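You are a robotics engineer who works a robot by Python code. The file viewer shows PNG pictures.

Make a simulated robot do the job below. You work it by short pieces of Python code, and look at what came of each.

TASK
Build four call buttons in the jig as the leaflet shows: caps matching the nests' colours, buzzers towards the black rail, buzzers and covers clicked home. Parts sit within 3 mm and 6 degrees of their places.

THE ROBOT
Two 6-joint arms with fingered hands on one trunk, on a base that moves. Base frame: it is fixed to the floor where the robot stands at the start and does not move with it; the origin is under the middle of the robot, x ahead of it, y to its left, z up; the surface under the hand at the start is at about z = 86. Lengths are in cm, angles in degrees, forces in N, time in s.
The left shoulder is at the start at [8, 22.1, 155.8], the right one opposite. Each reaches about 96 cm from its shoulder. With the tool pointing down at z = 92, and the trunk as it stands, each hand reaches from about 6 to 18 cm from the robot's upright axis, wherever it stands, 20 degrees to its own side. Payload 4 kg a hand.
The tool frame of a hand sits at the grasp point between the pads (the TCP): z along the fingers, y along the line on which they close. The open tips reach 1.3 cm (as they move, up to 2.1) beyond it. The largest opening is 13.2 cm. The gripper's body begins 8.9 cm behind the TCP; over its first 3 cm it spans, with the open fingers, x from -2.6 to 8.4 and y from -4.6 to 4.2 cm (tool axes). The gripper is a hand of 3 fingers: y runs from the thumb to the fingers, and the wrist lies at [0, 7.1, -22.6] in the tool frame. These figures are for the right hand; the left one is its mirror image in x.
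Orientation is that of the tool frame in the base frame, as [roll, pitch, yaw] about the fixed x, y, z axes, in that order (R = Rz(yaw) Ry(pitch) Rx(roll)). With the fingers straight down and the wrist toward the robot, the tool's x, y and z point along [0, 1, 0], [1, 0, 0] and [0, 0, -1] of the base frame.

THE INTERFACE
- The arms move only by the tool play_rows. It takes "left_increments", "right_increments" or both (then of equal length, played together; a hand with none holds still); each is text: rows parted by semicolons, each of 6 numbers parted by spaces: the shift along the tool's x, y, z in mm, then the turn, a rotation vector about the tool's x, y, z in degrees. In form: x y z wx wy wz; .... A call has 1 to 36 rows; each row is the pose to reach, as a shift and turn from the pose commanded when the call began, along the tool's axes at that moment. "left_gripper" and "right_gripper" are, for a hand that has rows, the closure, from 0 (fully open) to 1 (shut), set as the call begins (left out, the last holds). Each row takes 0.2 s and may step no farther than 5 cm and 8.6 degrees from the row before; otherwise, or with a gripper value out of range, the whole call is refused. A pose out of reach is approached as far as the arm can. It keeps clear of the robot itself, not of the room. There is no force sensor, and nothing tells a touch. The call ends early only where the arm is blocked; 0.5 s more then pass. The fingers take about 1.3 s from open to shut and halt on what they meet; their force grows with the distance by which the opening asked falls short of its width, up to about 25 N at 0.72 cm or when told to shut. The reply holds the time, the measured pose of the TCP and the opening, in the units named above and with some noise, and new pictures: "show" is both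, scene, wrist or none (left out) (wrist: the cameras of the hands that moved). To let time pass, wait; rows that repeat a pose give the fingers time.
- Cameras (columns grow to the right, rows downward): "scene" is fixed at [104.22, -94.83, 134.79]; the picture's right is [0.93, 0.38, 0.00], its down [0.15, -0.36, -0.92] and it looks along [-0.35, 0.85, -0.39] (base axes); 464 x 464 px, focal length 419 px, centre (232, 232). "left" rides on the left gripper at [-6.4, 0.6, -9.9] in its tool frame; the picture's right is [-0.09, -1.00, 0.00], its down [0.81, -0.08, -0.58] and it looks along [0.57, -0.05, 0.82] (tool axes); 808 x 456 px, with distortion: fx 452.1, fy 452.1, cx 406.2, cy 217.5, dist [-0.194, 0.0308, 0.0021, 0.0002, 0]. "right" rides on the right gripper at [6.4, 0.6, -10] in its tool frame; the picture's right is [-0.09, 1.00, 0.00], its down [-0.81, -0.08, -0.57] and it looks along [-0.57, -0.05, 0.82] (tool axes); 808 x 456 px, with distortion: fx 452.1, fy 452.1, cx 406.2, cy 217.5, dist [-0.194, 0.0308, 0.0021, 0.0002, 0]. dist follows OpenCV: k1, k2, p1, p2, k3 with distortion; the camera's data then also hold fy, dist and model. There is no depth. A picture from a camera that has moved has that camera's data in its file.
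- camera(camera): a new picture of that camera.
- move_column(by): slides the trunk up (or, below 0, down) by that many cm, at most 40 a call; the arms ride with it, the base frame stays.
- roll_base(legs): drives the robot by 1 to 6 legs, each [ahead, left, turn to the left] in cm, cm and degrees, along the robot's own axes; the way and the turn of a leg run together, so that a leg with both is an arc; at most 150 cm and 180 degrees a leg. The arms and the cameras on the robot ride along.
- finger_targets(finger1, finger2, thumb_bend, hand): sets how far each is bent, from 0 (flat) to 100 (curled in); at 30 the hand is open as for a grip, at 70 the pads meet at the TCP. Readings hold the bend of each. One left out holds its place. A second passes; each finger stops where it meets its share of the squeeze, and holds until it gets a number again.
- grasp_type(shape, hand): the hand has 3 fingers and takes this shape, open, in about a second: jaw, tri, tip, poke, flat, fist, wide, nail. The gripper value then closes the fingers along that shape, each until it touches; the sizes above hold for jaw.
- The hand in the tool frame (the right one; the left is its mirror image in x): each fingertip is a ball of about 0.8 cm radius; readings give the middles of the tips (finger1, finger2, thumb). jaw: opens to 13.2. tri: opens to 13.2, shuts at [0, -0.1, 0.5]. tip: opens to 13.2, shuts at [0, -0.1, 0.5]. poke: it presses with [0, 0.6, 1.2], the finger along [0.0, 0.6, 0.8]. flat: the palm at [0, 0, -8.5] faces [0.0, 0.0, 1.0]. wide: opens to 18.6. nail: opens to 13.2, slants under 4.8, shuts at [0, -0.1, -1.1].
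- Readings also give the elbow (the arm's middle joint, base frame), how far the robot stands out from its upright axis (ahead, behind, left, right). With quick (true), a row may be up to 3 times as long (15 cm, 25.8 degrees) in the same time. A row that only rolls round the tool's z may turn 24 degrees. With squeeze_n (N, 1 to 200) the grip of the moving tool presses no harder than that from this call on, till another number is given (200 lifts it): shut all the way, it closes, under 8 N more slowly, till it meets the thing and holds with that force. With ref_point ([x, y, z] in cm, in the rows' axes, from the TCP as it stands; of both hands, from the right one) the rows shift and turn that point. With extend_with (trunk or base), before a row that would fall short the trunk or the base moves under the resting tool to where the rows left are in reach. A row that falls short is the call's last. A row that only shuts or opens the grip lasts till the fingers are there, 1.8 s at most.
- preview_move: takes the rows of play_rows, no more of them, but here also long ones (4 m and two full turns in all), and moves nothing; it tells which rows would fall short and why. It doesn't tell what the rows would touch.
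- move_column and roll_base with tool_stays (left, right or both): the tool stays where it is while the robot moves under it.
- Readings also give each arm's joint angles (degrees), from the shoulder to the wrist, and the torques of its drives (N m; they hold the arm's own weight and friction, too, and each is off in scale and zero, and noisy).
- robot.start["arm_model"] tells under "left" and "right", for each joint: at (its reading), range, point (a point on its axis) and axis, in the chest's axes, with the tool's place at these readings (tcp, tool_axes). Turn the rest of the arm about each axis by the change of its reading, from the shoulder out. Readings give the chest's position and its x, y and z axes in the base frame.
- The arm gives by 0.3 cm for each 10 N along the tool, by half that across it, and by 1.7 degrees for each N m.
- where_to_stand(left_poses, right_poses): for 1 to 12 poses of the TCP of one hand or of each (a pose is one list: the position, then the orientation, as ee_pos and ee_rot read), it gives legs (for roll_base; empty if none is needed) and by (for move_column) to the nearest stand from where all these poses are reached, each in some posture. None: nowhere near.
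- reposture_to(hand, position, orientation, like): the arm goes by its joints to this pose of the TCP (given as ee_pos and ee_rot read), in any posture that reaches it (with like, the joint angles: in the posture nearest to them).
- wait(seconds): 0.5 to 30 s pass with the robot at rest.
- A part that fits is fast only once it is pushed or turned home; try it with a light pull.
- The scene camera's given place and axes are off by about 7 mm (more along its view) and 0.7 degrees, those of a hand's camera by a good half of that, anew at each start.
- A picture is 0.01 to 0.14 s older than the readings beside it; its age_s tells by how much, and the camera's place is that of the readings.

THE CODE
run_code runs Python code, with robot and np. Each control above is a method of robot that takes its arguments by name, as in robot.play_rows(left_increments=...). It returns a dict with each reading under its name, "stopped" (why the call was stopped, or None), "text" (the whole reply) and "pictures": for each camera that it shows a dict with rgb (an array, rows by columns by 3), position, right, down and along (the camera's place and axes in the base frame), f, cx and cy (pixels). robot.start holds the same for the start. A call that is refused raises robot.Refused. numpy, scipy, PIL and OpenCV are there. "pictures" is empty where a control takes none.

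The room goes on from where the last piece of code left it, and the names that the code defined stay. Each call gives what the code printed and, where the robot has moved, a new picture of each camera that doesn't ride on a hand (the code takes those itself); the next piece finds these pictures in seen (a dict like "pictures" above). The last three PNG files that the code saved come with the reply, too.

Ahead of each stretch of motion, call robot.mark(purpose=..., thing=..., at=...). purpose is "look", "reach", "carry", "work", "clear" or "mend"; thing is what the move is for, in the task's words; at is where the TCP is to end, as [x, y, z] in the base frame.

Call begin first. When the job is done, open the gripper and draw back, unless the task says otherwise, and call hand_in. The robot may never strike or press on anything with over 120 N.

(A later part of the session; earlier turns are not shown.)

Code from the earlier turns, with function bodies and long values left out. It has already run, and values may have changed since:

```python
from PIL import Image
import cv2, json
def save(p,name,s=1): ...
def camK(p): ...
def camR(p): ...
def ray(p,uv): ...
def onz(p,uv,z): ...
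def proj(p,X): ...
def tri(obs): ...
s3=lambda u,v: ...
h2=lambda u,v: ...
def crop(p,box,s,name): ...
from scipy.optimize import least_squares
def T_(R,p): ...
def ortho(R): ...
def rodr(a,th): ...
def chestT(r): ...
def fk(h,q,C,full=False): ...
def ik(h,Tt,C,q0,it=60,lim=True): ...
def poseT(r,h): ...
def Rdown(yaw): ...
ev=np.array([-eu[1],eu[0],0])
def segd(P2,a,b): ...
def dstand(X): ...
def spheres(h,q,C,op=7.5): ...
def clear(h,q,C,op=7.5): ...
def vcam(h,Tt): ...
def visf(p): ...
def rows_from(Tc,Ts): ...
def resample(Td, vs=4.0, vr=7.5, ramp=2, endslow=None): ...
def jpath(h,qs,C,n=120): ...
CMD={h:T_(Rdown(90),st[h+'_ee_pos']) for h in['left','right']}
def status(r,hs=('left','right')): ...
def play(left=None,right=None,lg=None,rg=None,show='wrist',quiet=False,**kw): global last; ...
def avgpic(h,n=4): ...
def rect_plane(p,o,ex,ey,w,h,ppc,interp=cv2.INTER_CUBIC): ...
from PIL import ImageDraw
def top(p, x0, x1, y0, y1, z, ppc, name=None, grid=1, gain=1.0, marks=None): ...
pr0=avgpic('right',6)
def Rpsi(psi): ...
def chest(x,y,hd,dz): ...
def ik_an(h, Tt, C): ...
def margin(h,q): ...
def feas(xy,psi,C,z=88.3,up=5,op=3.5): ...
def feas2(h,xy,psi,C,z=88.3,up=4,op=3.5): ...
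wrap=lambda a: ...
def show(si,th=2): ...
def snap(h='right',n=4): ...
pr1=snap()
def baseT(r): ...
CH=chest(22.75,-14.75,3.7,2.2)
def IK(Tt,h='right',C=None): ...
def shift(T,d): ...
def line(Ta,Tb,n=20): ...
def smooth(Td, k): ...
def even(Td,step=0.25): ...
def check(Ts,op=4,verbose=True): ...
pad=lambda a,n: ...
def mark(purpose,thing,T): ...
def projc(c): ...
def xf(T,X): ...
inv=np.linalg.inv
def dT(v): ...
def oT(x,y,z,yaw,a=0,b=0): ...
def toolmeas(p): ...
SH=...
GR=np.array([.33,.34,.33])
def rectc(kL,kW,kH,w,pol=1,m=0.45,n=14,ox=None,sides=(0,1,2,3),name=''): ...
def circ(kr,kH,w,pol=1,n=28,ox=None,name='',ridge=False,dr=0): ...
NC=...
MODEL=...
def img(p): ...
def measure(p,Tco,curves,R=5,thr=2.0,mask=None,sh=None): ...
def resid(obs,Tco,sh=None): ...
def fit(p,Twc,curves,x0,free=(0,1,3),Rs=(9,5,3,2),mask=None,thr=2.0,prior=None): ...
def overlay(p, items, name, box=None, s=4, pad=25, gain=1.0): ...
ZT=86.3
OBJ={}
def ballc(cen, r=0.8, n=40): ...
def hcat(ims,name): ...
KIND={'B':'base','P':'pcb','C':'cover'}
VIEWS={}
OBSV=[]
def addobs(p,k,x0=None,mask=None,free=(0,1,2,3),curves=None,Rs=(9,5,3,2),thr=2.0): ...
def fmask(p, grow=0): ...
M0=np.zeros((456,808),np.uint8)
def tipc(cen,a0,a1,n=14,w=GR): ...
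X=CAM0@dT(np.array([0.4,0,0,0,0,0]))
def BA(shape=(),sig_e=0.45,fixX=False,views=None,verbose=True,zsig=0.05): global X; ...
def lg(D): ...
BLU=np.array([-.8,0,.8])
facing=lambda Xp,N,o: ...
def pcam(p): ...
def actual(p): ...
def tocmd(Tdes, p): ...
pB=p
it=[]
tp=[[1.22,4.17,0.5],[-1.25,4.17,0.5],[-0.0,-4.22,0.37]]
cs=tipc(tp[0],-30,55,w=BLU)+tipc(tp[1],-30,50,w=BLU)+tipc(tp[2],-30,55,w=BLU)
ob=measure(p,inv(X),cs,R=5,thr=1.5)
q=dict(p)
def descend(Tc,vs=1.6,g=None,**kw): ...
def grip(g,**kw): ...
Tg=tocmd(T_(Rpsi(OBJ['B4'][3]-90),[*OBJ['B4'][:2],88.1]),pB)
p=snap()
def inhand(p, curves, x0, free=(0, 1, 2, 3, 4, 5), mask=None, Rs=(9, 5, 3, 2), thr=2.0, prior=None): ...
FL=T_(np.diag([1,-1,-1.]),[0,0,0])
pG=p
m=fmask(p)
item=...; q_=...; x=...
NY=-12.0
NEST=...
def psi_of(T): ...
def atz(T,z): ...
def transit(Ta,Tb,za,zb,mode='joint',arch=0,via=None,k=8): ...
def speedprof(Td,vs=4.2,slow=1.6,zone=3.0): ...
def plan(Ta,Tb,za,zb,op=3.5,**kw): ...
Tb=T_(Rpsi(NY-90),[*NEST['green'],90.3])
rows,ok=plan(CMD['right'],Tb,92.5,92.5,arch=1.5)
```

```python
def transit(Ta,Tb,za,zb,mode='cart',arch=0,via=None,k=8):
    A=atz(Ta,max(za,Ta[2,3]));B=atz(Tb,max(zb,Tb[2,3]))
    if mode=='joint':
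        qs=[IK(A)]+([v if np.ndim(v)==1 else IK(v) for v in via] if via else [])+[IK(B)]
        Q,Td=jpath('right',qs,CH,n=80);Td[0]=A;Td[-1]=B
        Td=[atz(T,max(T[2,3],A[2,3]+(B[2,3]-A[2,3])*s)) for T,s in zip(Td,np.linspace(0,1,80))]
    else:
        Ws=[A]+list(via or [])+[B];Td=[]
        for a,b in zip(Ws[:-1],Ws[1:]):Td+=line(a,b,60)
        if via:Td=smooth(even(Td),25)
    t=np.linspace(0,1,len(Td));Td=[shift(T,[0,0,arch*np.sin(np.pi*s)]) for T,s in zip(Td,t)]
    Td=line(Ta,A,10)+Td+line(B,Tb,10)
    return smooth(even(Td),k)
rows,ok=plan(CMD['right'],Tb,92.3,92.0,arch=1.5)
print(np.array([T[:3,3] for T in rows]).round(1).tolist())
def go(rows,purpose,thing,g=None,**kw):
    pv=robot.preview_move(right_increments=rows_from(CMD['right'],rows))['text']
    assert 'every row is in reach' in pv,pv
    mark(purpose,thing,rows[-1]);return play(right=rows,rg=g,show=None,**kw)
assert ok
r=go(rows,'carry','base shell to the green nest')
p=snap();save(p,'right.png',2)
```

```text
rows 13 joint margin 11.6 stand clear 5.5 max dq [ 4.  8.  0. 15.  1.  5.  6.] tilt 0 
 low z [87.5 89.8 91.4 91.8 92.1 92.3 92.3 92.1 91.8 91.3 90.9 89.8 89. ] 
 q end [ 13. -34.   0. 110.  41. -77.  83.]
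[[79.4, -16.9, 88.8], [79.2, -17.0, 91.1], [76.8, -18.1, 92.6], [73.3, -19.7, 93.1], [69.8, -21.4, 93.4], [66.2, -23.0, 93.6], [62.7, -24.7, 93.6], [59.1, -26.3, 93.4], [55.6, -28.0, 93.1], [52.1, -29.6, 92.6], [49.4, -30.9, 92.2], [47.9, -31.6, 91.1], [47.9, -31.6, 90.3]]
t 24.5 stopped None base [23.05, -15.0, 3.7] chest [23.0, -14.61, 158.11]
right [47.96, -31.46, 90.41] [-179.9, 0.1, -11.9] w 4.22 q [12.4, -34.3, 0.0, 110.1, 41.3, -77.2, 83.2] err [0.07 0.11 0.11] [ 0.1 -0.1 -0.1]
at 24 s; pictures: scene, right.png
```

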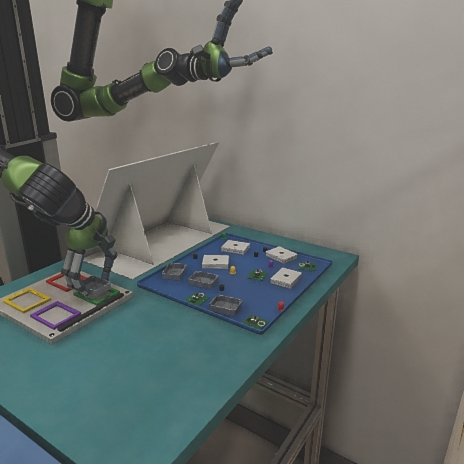

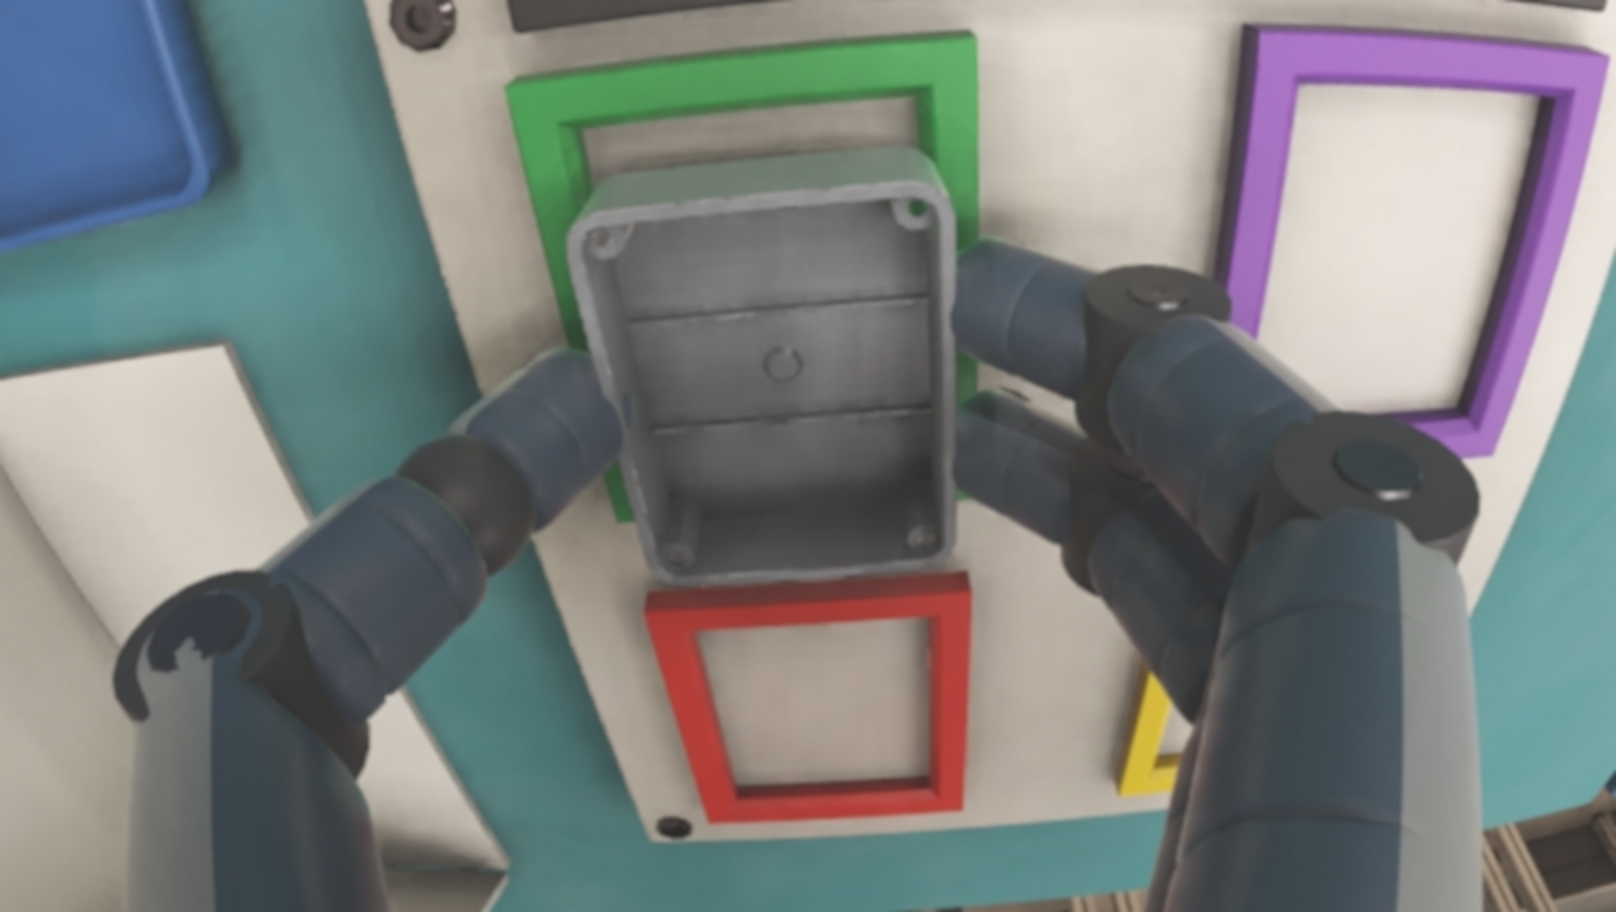

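```python
SH.update(pu=10.2,pv=10.2,nL=7.75,nW=6.35,nH=0.6,nl=6.2,nw=4.8,zero=0.0)
NS={'green':(1,1),'purple':(1,-1),'red':(-1,1),'yellow':(-1,-1)}
def cosv(Xp,N,o):return ((o-Xp)*N).sum(1)/np.linalg.norm(o-Xp,axis=1)
def nestcurves(k,inner=True):
    out=[];a,b=NS[k]
    cs=[(c,lambda Xp,N,o:cosv(Xp,N,o)<-0.03) for c in rectc('nL','nW','nH',NC[k],m=0.3,n=12,name=k+'top')]
    cs+=[(c,lambda Xp,N,o:cosv(Xp,N,o)>0.05) for c in rectc('nL','nW','zero',NC[k],m=0.3,n=12,name=k+'bot')]
    if inner:cs+=[(c,lambda Xp,N,o:cosv(Xp,N,o)<-0.1) for c in rectc('nl','nw','zero',NC[k],pol=-1,m=0.7,n=10,name=k+'in')]
    for c,v in cs:
        def f(s,g=c['f']):
            A,B,C=g(s);return A+np.array([a*s['pu']/2,b*s['pv']/2,0]),B,C
        out.append(dict(c,f=f,vis=v))
    return out
FILLED=set()
def jigc(): return sum([nestcurves(k,k not in FILLED) for k in NS],[])
def nestT(k):
    a,b=NS[k];return oT(*OBJ['jig'])@T_(np.eye(3),[a*SH['pu']/2,b*SH['pv']/2,0])
def boxmask(m,Tco,L,W,z0,z1,grow=2):
    pts=np.array([(a*L/2*t,b*W/2*u,z) for a in(-1,1) for b in(-1,1) for z in(z0,z1) for t,u in((1,1),(1,.3),(.3,1))]);c=xf(Tco,pts)
    if (c[:,2]<1).any() or (np.hypot(c[:,0],c[:,1])>2.0*c[:,2]).any():return m
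    h=cv2.convexHull(projc(c).astype(np.int32));cv2.fillConvexPoly(m,h,1);cv2.polylines(m,[h],True,1,2*grow+1);return m
pN=p;m=fmask(p)
xh,item,q_=inhand(p,MODEL['base'],(-0.1,0.04,-1.44,0),mask=m,Rs=(4,3,2));print(xh,q_)
boxmask(m,item[0],SH['bL'],SH['bW'],0,SH['bH'])
OBJ['jig']=np.array([41.85,-35.5,87.15,-12,0,0])
x,it1,q_=addobs(p,'jig',mask=m,curves=jigc(),Rs=(10,6,4,4),free=(0,1,2,3));print(x,q_)
x,it2,q_=addobs(pr0,'jig',mask=M0,curves=jigc(),Rs=(10,6,4,4),free=(0,1,2,3));print(x,q_)
x,it3,q_=addobs(pr1,'jig',mask=M0,curves=jigc(),Rs=(10,6,4,4),free=(0,1,2,3));print(x,q_)
shp=['bL','bW','bH','pL','pW','rx','rr','rh','sx','sw','sh','pu','pv','nL','nW','nH','nl','nw']
BA(shp,verbose=False)
for pp,mm in[(p,m),(pr0,M0),(pr1,M0)]:x,it1_,q_=addobs(pp,'jig',mask=mm,curves=jigc(),Rs=(3,2),free=(0,1,3));print(q_)
BA(shp)
overlay(p,[(inv(actual(p)@X)@oT(*OBJ['jig']),jigc(),[o for o in OBSV if o[0]==p['id'] and o[1]=='jig'][0][2]),item],'a.png',box=(150,0,808,456),s=3)
```

```text
[-0.08  0.05 -1.47 -0.01  0.89  0.39] (37, 0.17, 0.86)
[ 42.09 -35.19  87.69 -11.9    0.     0.  ] (124, 1.29, 0.43)
[ 41.71 -35.88  87.27 -12.08   0.     0.  ] (109, 0.55, 0.61)
[ 41.73 -35.87  87.2  -12.02   0.     0.  ] (136, 0.74, 0.67)
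(127, 0.19, 0.98)
(116, 0.16, 0.85)
(141, 0.1, 0.99)
cost 209 2038 X pos [ 6.48  0.96 -9.85] dX [ 0.37 -0.15  0.02 -0.14  0.31 -0.17] sd [0.04 0.04 0.06 0.06 0.1  0.12] ZT 86.62 +- 0.08
{'bL': (6.044, 0.019), 'bW': (4.626, 0.015), 'bH': (1.352, 0.044), 'pL': (4.438, 0.014), 'pW': (4.024, 0.013), 'rx': (1.471, 0.006), 'rr': (0.678, 0.003), 'rh': (0.494, 0.005), 'sx': (-0.01, 0.005), 'sw': (1.201, 0.007), 'sh': (1.071, 0.007), 'pu': (9.913, 0.054), 'pv': (10.074, 0.055), 'nL': (7.67, 0.047), 'nW': (6.187, 0.037), 'nH': (0.108, 0.019), 'nl': (5.357, 0.049), 'nw': (4.45, 0.036)}
 view 1 [ 0.02 -0.02 -0.03  0.08 -0.06  0.01] vs cmd (world) [-0.1   0.08  0.05] [ 0.21 -0.08  0.04]
 view 2 [-0.04  0.05 -0.03  0.03 -0.06  0.03] vs cmd (world) [-0.08  0.06  0.  ] [ 0.17 -0.04  0.03]
 view 5 [ 0.   -0.01 -0.06 -0.01  0.11  0.  ] vs cmd (world) [ 0.16 -0.08  0.24] [ 0.05 -0.16 -0.16]
 view 6 [-0.07 -0.02 -0.01 -0.01  0.01 -0.04] vs cmd (world) [ 0.08 -0.27  0.18] [ 0.05 -0.09  0.1 ]
 view 7 [ 0.05  0.03  0.04 -0.04 -0.   -0.01] vs cmd (world) [ 0.03 -0.09  0.05] [ 0.05 -0.04  0.38]
 view 8 [-0.01 -0.02  0.1  -0.07 -0.01  0.  ] vs cmd (world) [0.04 0.12 0.03] [ 0.05 -0.07 -0.02]
  B1 [ 58.48 -15.01  86.65 101.17]
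  B2 [ 66.81 -16.18  86.61  -1.72]
  B3 [ 75.93 -24.42  86.64   0.02]
  B4 [ 79.41 -17.21  86.58  33.1 ]
  P1 [ 68.84 -23.87  86.62  79.03]
  P2 [ 83.49 -27.43  86.64 -12.54]
  P3 [77.55 -8.12 86.61 93.37]
  jig [ 42.36 -35.19  88.16 -11.93]
at 24 s; pictures: a.png
```

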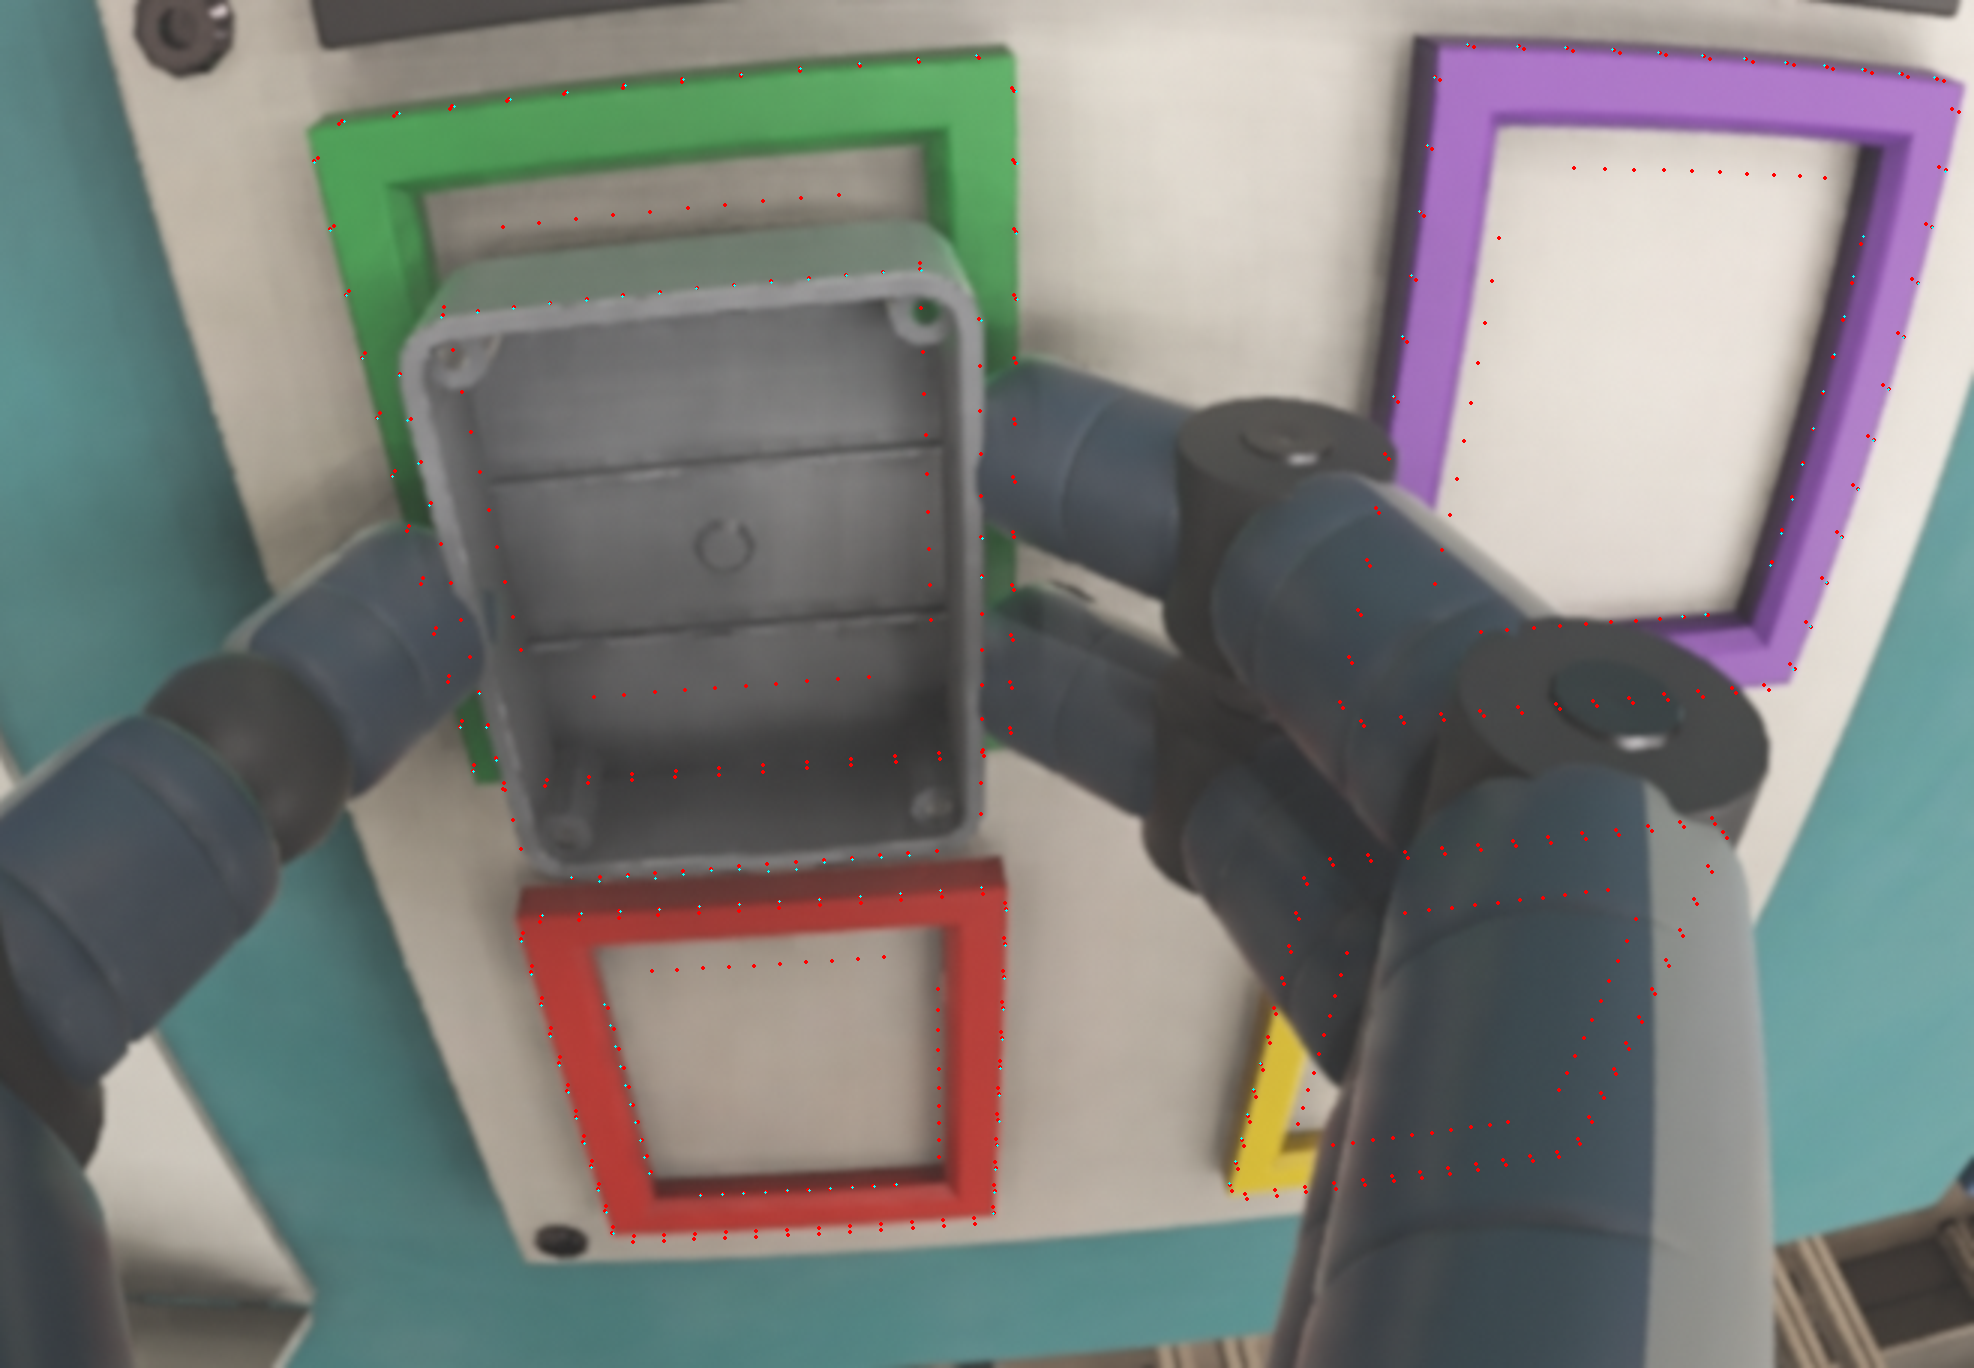

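```python
def nestcurves(k,inner=True):
    out=[];a,b=NS[k]
    cs=[(c,lambda Xp,N,o:np.abs(cosv(Xp,N,o))>0.0) for c in rectc('nL','nW','nH',NC[k],m=0.3,n=12,name=k+'top')]
    cs+=[(c,lambda Xp,N,o:cosv(Xp,N,o)>0.3) for c in rectc('nL','nW','zero',GR,pol=-1,m=0.5,n=8,name=k+'bot')]
    if inner:cs+=[(c,lambda Xp,N,o:cosv(Xp,N,o)<-0.3) for c in rectc('nl','nw','zero',GR,pol=1,m=0.9,n=8,name=k+'in')]
    for c,v in cs:
        def f(s,g=c['f']):
            A,B,C=g(s);return A+np.array([a*s['pu']/2,b*s['pv']/2,0]),B,C
        out.append(dict(c,f=f,vis=v))
    return out
SH.update(nH=0.6,nl=6.1,nw=4.7,pu=10.0,pv=10.1);OBJ['jig'][2]=87.55
for rep in range(2):
    its=[]
    for pp,mm in[(p,m),(pr0,M0),(pr1,M0)]:
        x,it1_,q_=addobs(pp,'jig',mask=mm,curves=jigc(),Rs=(6,4,4) if rep==0 else (3,2),free=(0,1,2,3));print(x,q_);its.append(it1_)
    BA(shp,verbose=rep==1)
def overlay(p,items,name,box=None,s=4,pad=25,gain=1.0):
    pts=[]
    for T,cs,o in items:
        for c in cs:
            A,_,N=c['f'](SH);cc=xf(T,A);ok=(cc[:,2]>1)&(np.hypot(cc[:,0],cc[:,1])<1.7*cc[:,2])
            if 'vis' in c:ok&=c['vis'](A,N,inv(T)[:3,3])
            pts.append(projc(cc[ok]))
    if box is None:
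        a=np.concatenate(pts);box=(int(max(0,a[:,0].min()-pad)),int(max(0,a[:,1].min()-pad)),int(min(808,a[:,0].max()+pad)),int(min(456,a[:,1].max()+pad)))
    if s is None:s=max(1,int(min(1500/(box[2]-box[0]),1000/(box[3]-box[1]))))
    im=Image.fromarray(np.clip(img(p)*gain,0,255).astype(np.uint8)).crop(box);im=im.resize((im.width*s,im.height*s),Image.BICUBIC);d=ImageDraw.Draw(im)
    g=lambda u:((u[0]-box[0]+.5)*s-.5,(u[1]-box[1]+.5)*s-.5)
    for a in pts:
        for u in a:x,y=g(u);d.ellipse([x-1.5,y-1.5,x+1.5,y+1.5],fill=(255,0,0))
    for T,cs,obs in items:
        for o in obs or []:
            for u in o['uv']:x,y=g(u);d.ellipse([x-1,y-1,x+1,y+1],fill=(0,255,255))
    if name:im.save(name)
    return im
overlay(p,[its[0]],'a.png',box=(200,0,808,456),s=3);overlay(pr0,[its[1]],'b.png',box=(0,190,330,456),s=4)
```

```text
[ 42.33 -35.2   87.56 -12.02   0.     0.  ] (133, 0.96, 0.5)
[ 42.39 -35.11  87.71 -11.97   0.     0.  ] (137, 0.34, 0.98)
[ 42.37 -35.14  87.69 -12.03   0.     0.  ] (163, 0.36, 1.0)
[ 42.31 -35.21  87.63 -12.     0.     0.  ] (132, 0.14, 0.99)
[ 42.32 -35.2   87.64 -11.99   0.     0.  ] (137, 0.09, 1.0)
[ 42.31 -35.21  87.63 -12.01   0.     0.  ] (163, 0.07, 1.0)
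cost 188 2086 X pos [ 6.5   0.96 -9.85] dX [ 0.37 -0.17  0.01 -0.19  0.28 -0.12] sd [0.04 0.04 0.06 0.06 0.1  0.12] ZT 86.63 +- 0.08
{'bL': (6.046, 0.019), 'bW': (4.626, 0.015), 'bH': (1.351, 0.044), 'pL': (4.436, 0.014), 'pW': (4.024, 0.013), 'rx': (1.47, 0.006), 'rr': (0.678, 0.003), 'rh': (0.493, 0.005), 'sx': (-0.009, 0.005), 'sw': (1.2, 0.007), 'sh': (1.07, 0.007), 'pu': (9.963, 0.053), 'pv': (10.151, 0.054), 'nL': (7.715, 0.044), 'nW': (6.293, 0.034), 'nH': (0.549, 0.011), 'nl': (6.125, 0.047), 'nw': (4.702, 0.038)}
 view 1 [ 0.02 -0.02 -0.01  0.02 -0.03 -0.01] vs cmd (world) [-0.1   0.08  0.03] [ 0.14 -0.05  0.01]
 view 2 [-0.03  0.05 -0.01 -0.   -0.04  0.01] vs cmd (world) [-0.08  0.07 -0.02] [ 0.14 -0.02  0.02]
 view 5 [ 0.01 -0.01 -0.06 -0.01  0.12  0.01] vs cmd (world) [ 0.17 -0.08  0.23] [ 0.05 -0.14 -0.16]
 view 6 [-0.07 -0.02 -0.   -0.01  0.02 -0.04] vs cmd (world) [ 0.07 -0.27  0.17] [ 0.05 -0.07  0.1 ]
 view 7 [ 0.04  0.02  0.04 -0.04  0.02 -0.  ] vs cmd (world) [ 0.03 -0.09  0.04] [ 0.05 -0.02  0.38]
 view 8 [-0.01 -0.01  0.04  0.03 -0.11  0.03] vs cmd (world) [0.04 0.11 0.09] [ 0.15 -0.17  0.01]
  B1 [ 58.48 -14.99  86.66 101.11]
  B2 [ 66.82 -16.17  86.62  -1.78]
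  B3 [ 75.94 -24.4   86.65  -0.02]
  B4 [ 79.42 -17.2   86.58  33.05]
  P1 [ 68.84 -23.85  86.62  78.99]
  P2 [ 83.49 -27.42  86.65 -12.58]
  P3 [77.57 -8.11 86.61 93.3 ]
  jig [ 42.31 -35.21  87.63 -12.  ]
at 24 s; pictures: a.png, b.png
```

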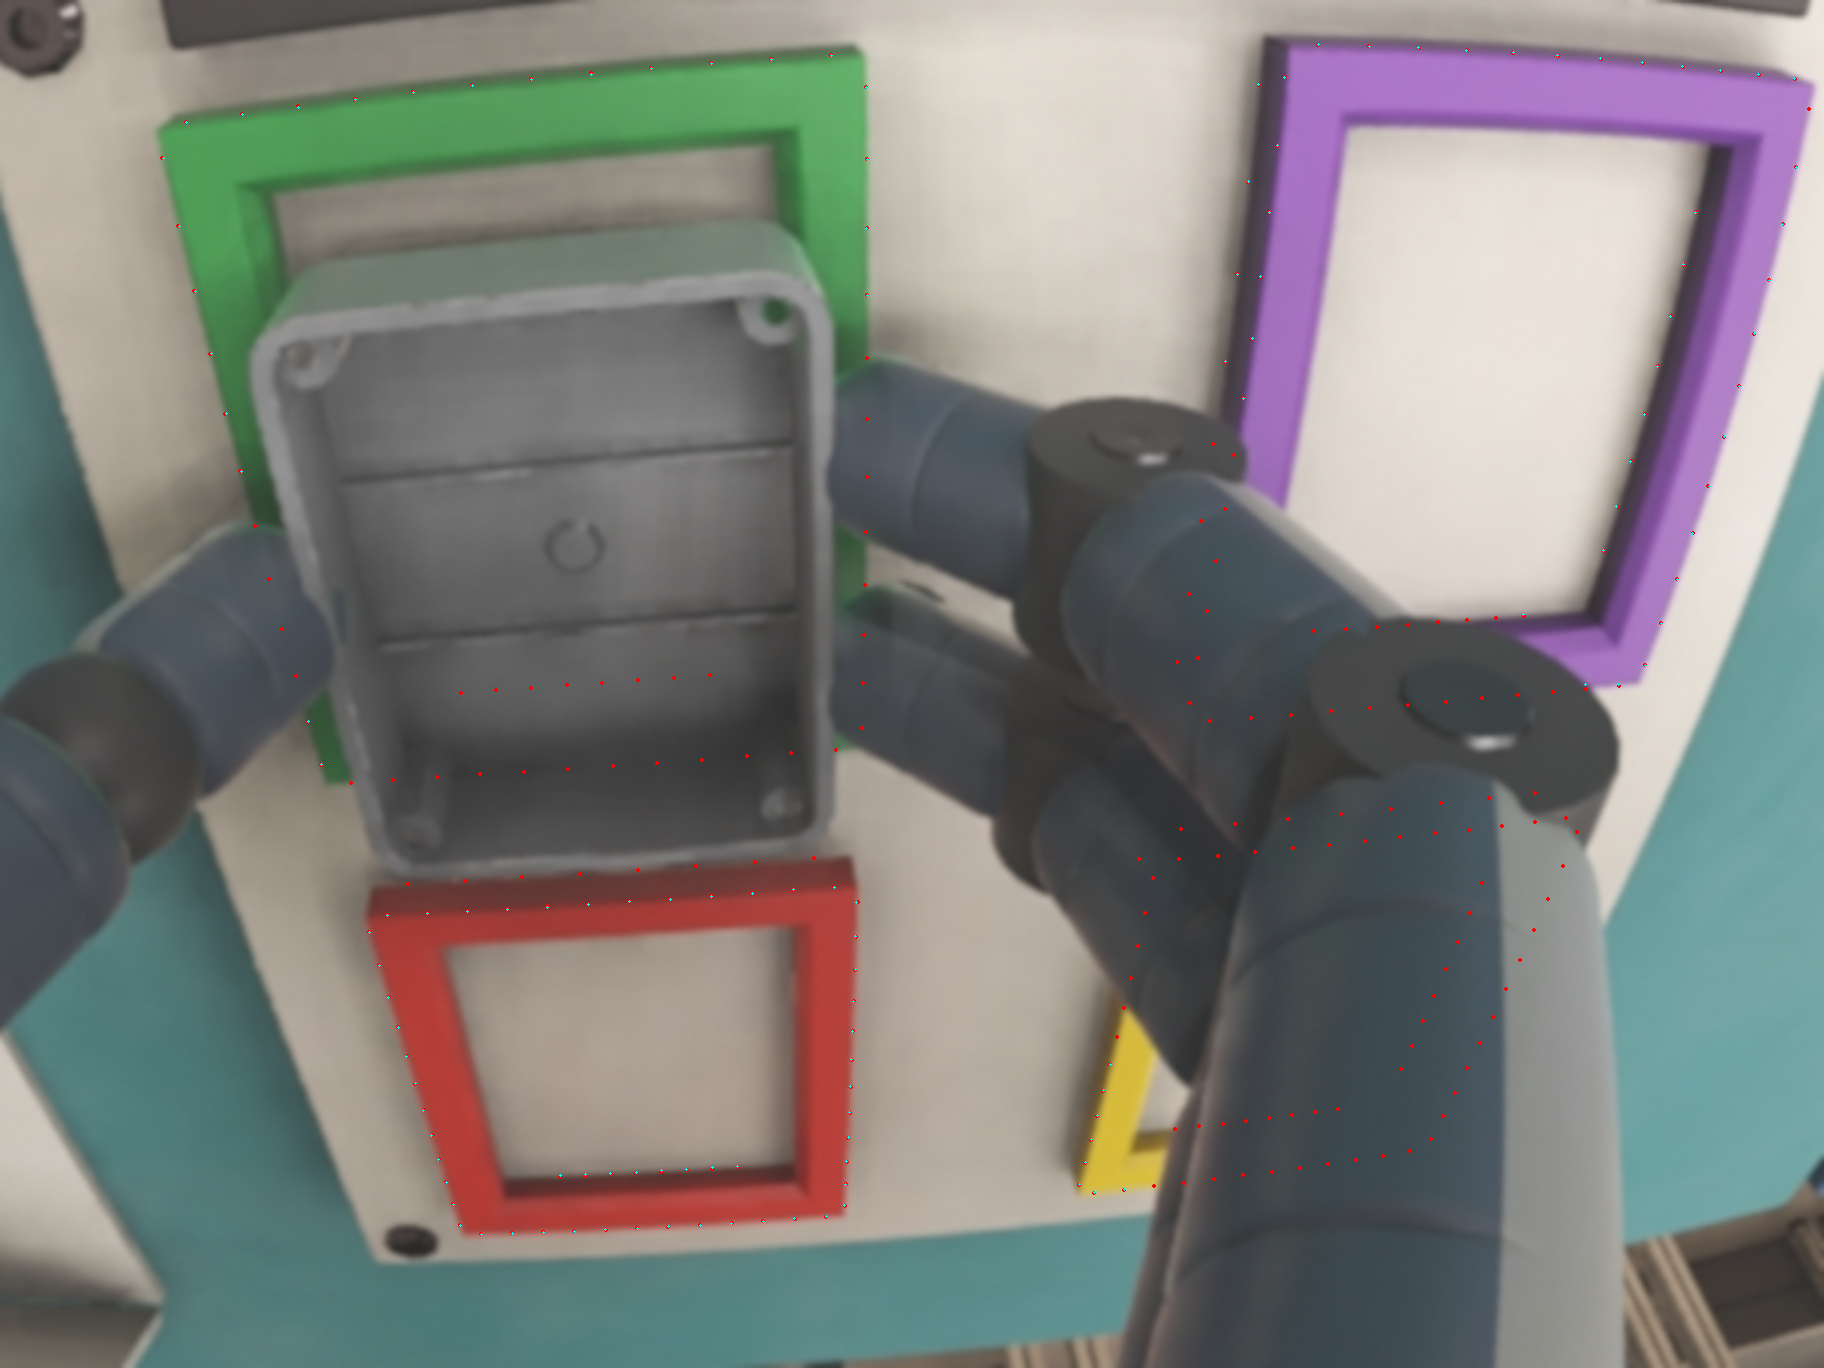

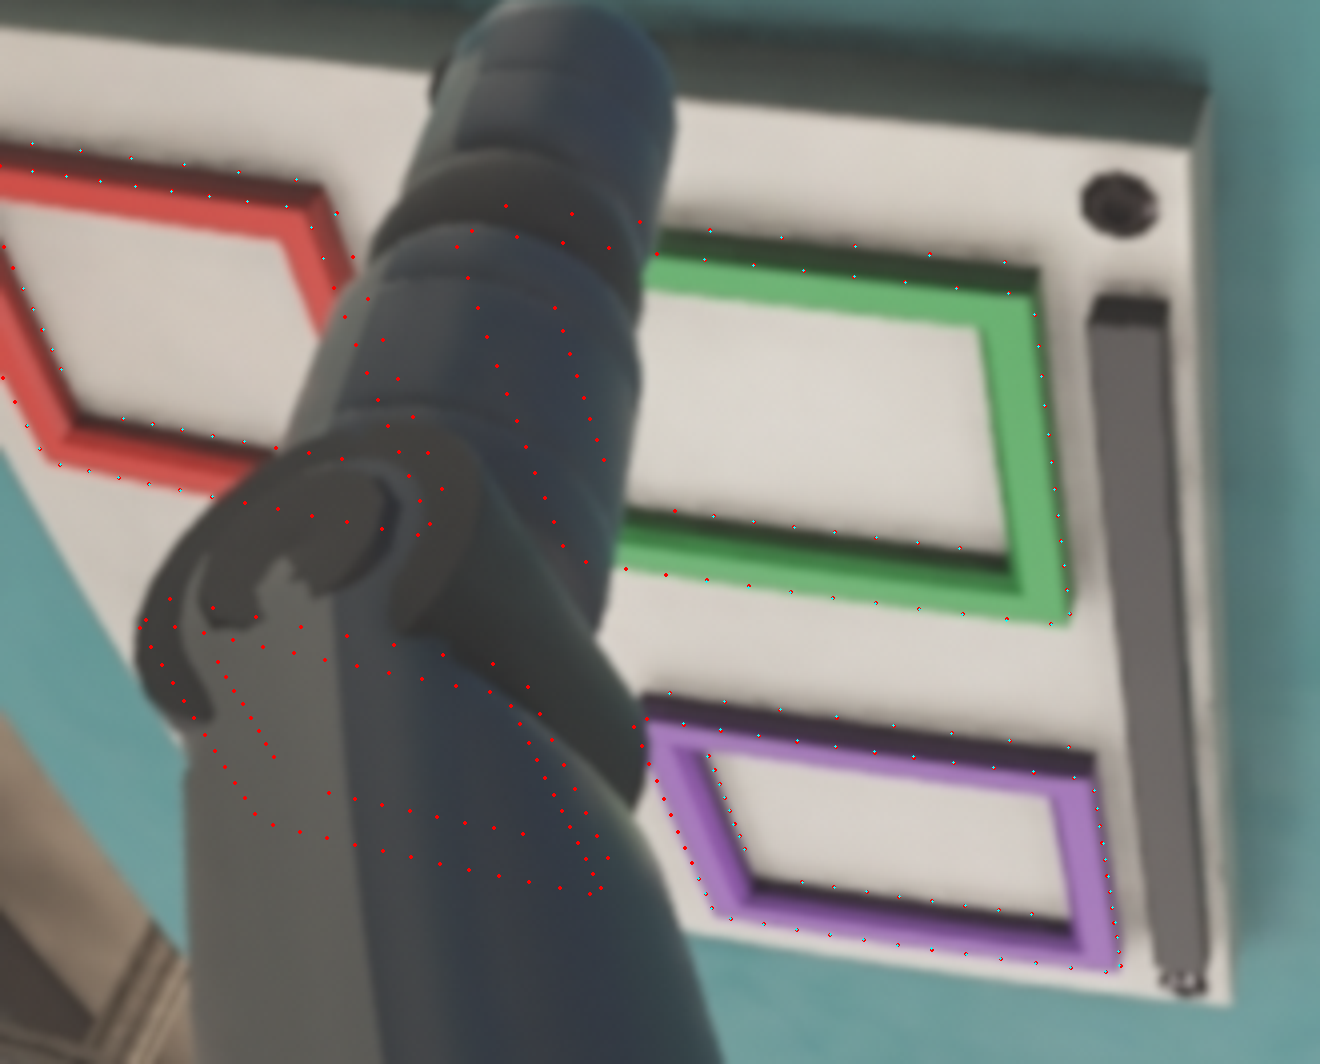

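```python
def tool_for(Tobj,xh,dz=0,level=True):
    # tool pose that puts a held part (pose xh in the upright tool frame) at Tobj
    Hh=oT(*xh[:4]) if level else oT(*xh)
    return shift(Tobj,[0,0,dz])@inv(Hh)@FL
xh,item,q_=inhand(pG,MODEL['base'],(-0.1,0.04,-1.44,0),mask=fmask(pG),Rs=(4,3,2));print(xh,q_)
xh2,item,q_=inhand(pN,MODEL['base'],xh,mask=fmask(pN),Rs=(4,3,2));print(xh2,q_)
Td_=tool_for(nestT('green'),xh,0.38);print(Td_[:3,3],psi_of(Td_),actual(pN)[:3,3],psi_of(actual(pN)))
Tc=tocmd(Td_,pN)
mark('carry','base shell into the green nest',Tc)
r=play(right=[atz(Tc,CMD['right'][2,3]-0.1),atz(Tc,Tc[2,3]+0.3),Tc],show=None)
p=snap();save(p,'right.png',2)
def locate(p,items,Rs=(6,4,2),verbose=True):
    # refine the tool pose of picture p against known things: items=(T_obj,curves,mask)
    T0=toolmeas(p);T=VIEWS[p['id']]['T'].copy() if p['id'] in VIEWS else T0.copy()
    for R in Rs:
        ob=[(To,measure(p,inv(T@X)@To,cs,R,2.0,mk)) for To,cs,mk in items]
        def f(v):
            Tn=T@dT(v);Ti=inv(Tn@X);r=[resid(o,Ti@To) for To,o in ob]
            e=np.concatenate(r);e=np.sign(e)*np.sqrt(np.log1p((e/max(.6,R/4))**2))*max(.6,R/4)
            return np.r_[e/0.6,lg(inv(T0)@Tn)/np.array([.08,.08,.08,.08,.08,.08])]
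        T=T@dT(least_squares(f,np.zeros(6)).x)
    e=np.concatenate([resid(o,inv(T@X)@To) for To,o in ob])
    VIEWS[p['id']]=dict(p=p,T0=T0,T=T)
    if verbose:print('located',T[:3,3],'psi %.2f'%psi_of(T),'tilt',np.degrees(T[:2,2]),'vs meas',lg(inv(T0)@T),'vs cmd',T[:3,3]-p['cmd'][:3,3],len(e),'med %.2f'%np.median(np.abs(e)))
    return [(inv(T@X)@To,cs,o) for (To,o),(_,cs,_) in zip(ob,items)]
m=fmask(p);xh3,item,q_=inhand(p,MODEL['base'],xh,mask=m,Rs=(4,3,2));print(xh3,q_);boxmask(m,item[0],SH['bL'],SH['bW'],0,SH['bH'])
its=locate(p,[(oT(*OBJ['jig']),jigc(),m)])
print('base in nest',lg(inv(nestT('green'))@actual(p)@FL@oT(*xh3)))
```

```text
[-0.11  0.04 -1.41  0.28  0.35  0.38] (44, 0.08, 0.98)
[-0.09  0.05 -1.43  0.01  0.94  0.45] (37, 0.17, 0.86)
[ 48.33 -31.34  89.41] -102.28455565464242 [ 47.93 -31.46  90.39] -102.01340499977451
t 25.6 stopped None base [23.05, -15.0, 3.7] chest [22.97, -14.6, 158.11]
right [48.17, -31.26, 89.36] [180.0, 0.0, -12.6] w 4.22 q [12.0, -33.4, 0.0, 108.0, 41.5, -75.7, 83.1] err [-0.13  0.19  0.04] [ 0.15 -0.17  0.33]
[-0.04  0.05 -1.42  0.07  1.13 -1.14] (31, 0.16, 0.94)
located [ 48.24 -31.42  89.46] psi -102.52 tilt [-0.16  0.11] vs meas [ 0.06  0.03 -0.07  0.08 -0.17 -0.04] vs cmd [-0.06  0.03  0.14] 132 med 0.14
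base in nest [-0.01 -0.08  0.41  1.19 -0.97 -0.45]
at 26 s; pictures: scene, right.png
```

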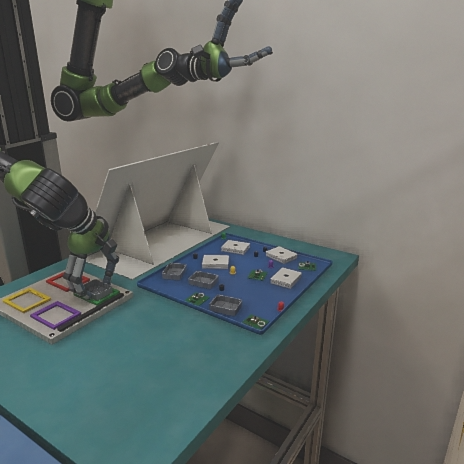

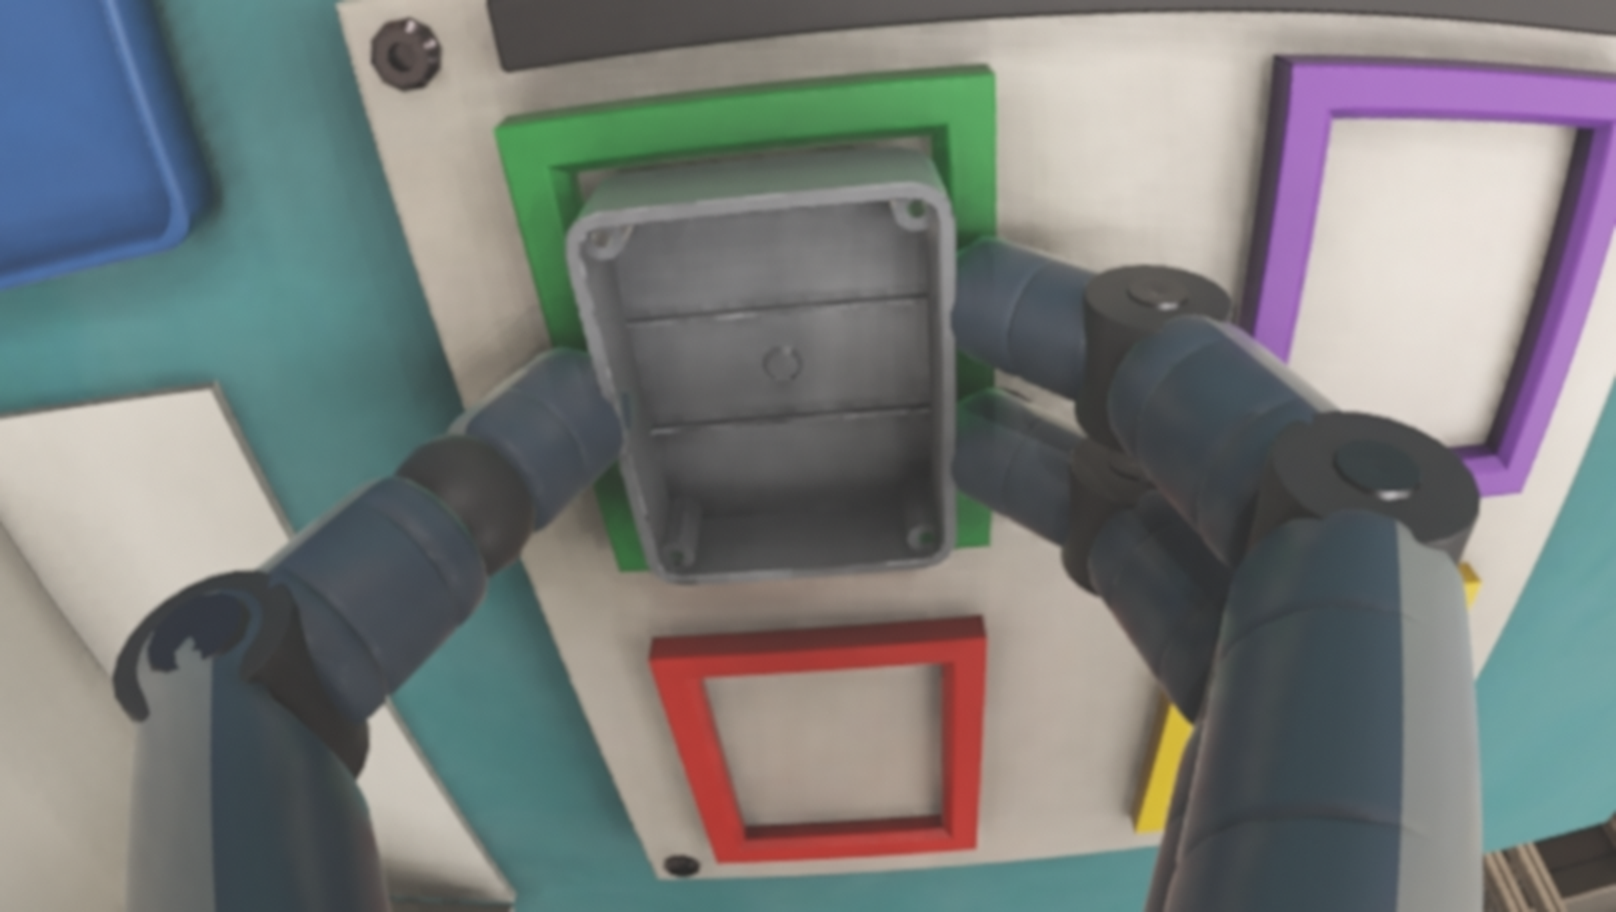

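```python
Tc=shift(CMD['right'],ev*0.06+np.array([0,0,-0.18]))
r=play(right=[Tc],show=None)
mark('clear','base shell in the green nest',Tc)
r=grip(0.53)
p=snap();save(p,'right.png',2)
m=fmask(p);m2=m.copy();boxmask(m2,inv(toolmeas(p)@X)@nestT('green'),SH['bL'],SH['bW'],0,SH['bH']+.3);FILLED.add('green')
its=locate(p,[(oT(*OBJ['jig']),jigc(),m2)])
def innest(p,k,curves,x0=(0,0,0,0),mask=None,free=(0,1,2,3,4,5),Rs=(8,4,2),**kw):
    Tnc=inv(nestT(k))@actual(p)@X;x,obs,q_=fit(p,Tnc,curves,x0,free=free,mask=mask,Rs=Rs,**kw);return x,(inv(Tnc)@oT(*x),curves,obs),q_
x,item,q_=innest(p,'green',MODEL['base'],mask=m);print(x,q_)
```

```text
t 26.0 stopped None base [23.05, -15.0, 3.7] chest [22.99, -14.6, 158.11]
right [48.18, -31.26, 89.36] [-179.9, 0.0, -12.6] w 4.22 q [12.0, -33.4, 0.0, 108.0, 41.5, -75.7, 83.0] err [-0.13  0.13  0.22] [ 0.25 -0.17  0.33]
t 27.3 stopped None base [23.05, -15.01, 3.7] chest [22.99, -14.61, 158.11]
right [48.31, -31.23, 89.28] [179.9, 0.0, -12.6] w 6.23 q [11.6, -33.3, 0.0, 107.8, 41.4, -75.2, 83.3] err [0.   0.16 0.14] [ 0.05 -0.17  0.33]
[[1.23, 3.99, 0.5], [-1.19, 4.04, 0.49], [-0.03, -3.98, 0.42]] [51.0, 51.0, 51.0]
located [ 48.28 -31.4   89.3 ] psi -102.53 tilt [-0.16 -0.04] vs meas [ 0.04  0.09 -0.01  0.06 -0.14 -0.02] vs cmd [-0.03 -0.01  0.16] 145 med 0.13
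[-0.02  0.05 -0.03  0.07 -0.21 -0.47] (52, 0.22, 0.92)
at 27 s; pictures: scene, right.png
```

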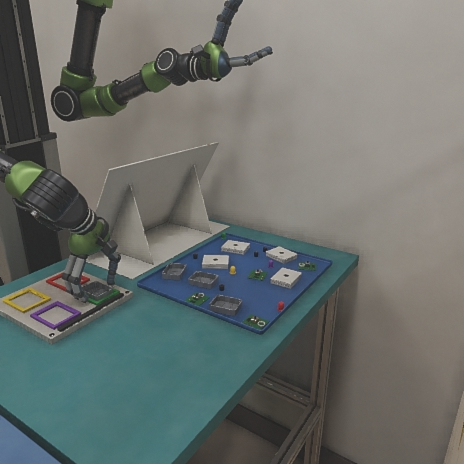

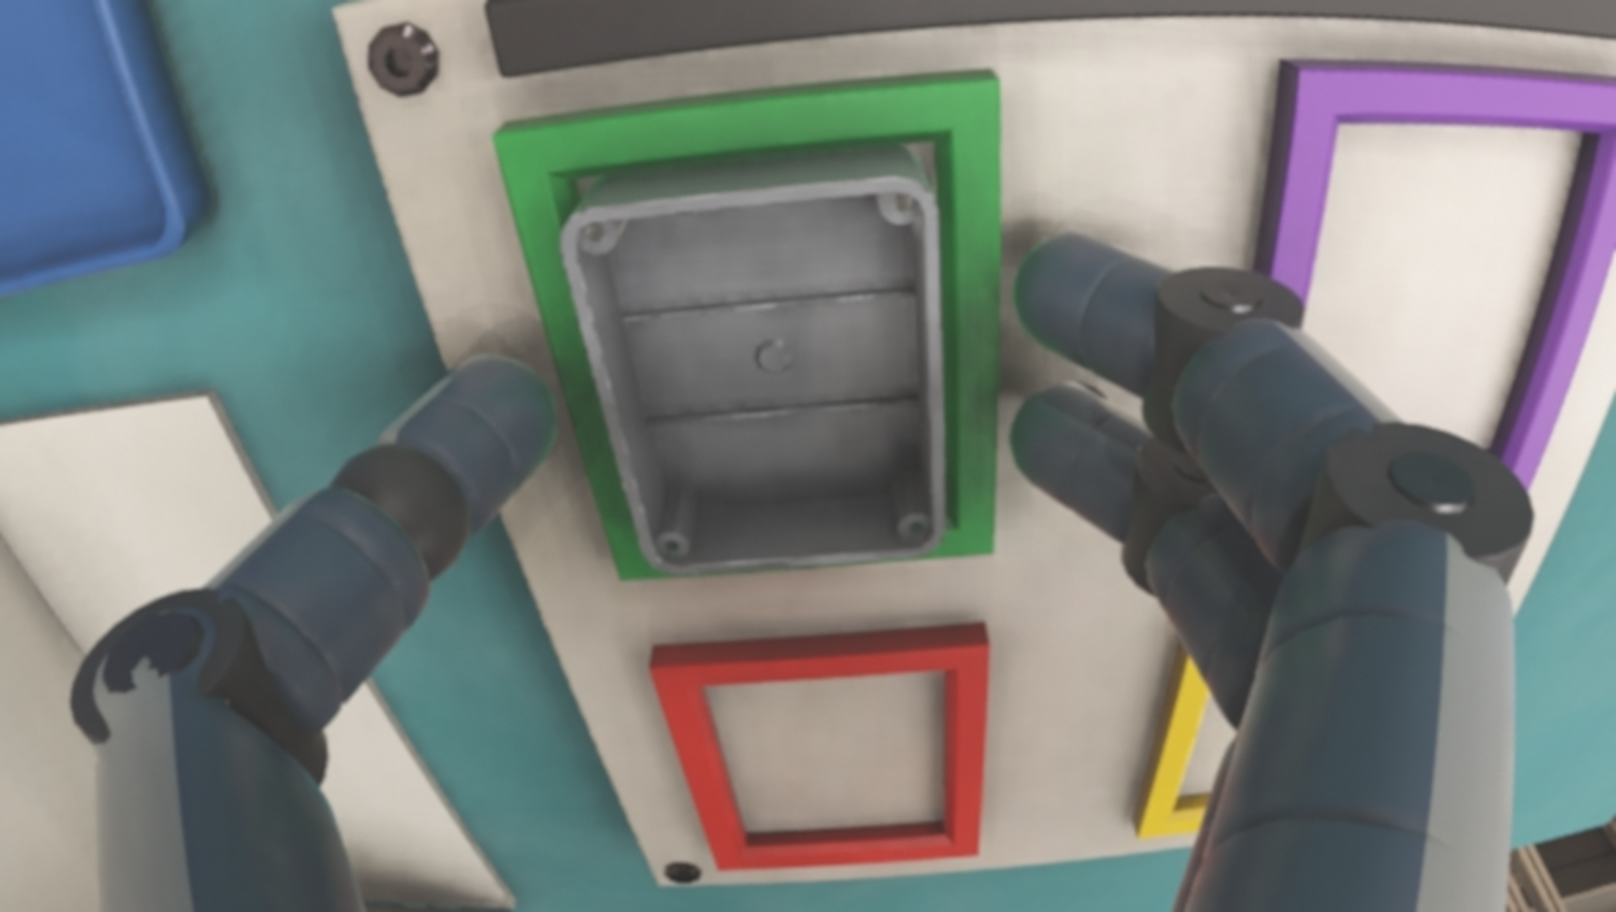

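```python
GONE={'B4'}
def nest_mask(p,m,ks,h=1.5,T=None):
    T=actual(p) if T is None else T
    for k in ks:boxmask(m,inv(T@X)@nestT(k),SH['bL'],SH['bW'],0,h)
    return m
def tray_items(p,m,skip=()):
    out=[]
    for k in OBJ:
        if len(k)==2 and k not in GONE and k not in skip and k[0] in KIND: out.append((oT(*OBJ[k]),MODEL[KIND[k[0]]],m))
    return out
def base_goal(k,dpsi,dz=0.18): return T_(Rpsi(OBJ[k][3]+dpsi),[*OBJ[k][:2],ZT+SH['bH']+dz])
Tb=shift(base_goal('B2',-90),[-0.05,0.08,-0.05])
rows,ok=plan(CMD['right'],Tb,92,92,op=4.2,arch=1);assert ok
r=go(rows,'reach','second base shell',g=0.52)
p=snap();save(p,'right.png',2)
m=fmask(p);its=locate(p,tray_items(p,m))
print('goal err',lg(inv(actual(p))@base_goal('B2',-90)))
```

```text
rows 10 joint margin 25.8 stand clear 5.1 max dq [7. 6. 0. 7. 1. 3. 6.] tilt 0 
 low z [88.7 90.7 91.3 91.6 91.7 91.5 91.1 89.9 87.6 86.8] 
 q end [-17.  -0.   0.  79.  40. -67. 101.]
t 30.5 stopped None base [23.05, -15.0, 3.7] chest [23.2, -14.53, 158.15]
right [66.83, -16.14, 88.13] [180.0, 0.2, -1.9] w 6.3 q [-17.2, -0.4, 0.0, 80.1, 39.9, -67.7, 101.1] err [ 0.06 -0.05  0.02] [ 0.   -0.2   0.12]
located [ 66.74 -16.16  88.17] psi -91.85 tilt [-0.13  0.13] vs meas [-0.09 -0.01  0.08  0.11  0.09 -0.02] vs cmd [-0.03 -0.08  0.07] 201 med 0.35
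goal err [ 0.08  0.    0.02 -0.13  0.13 -0.07]
at 31 s; pictures: scene, right.png
```

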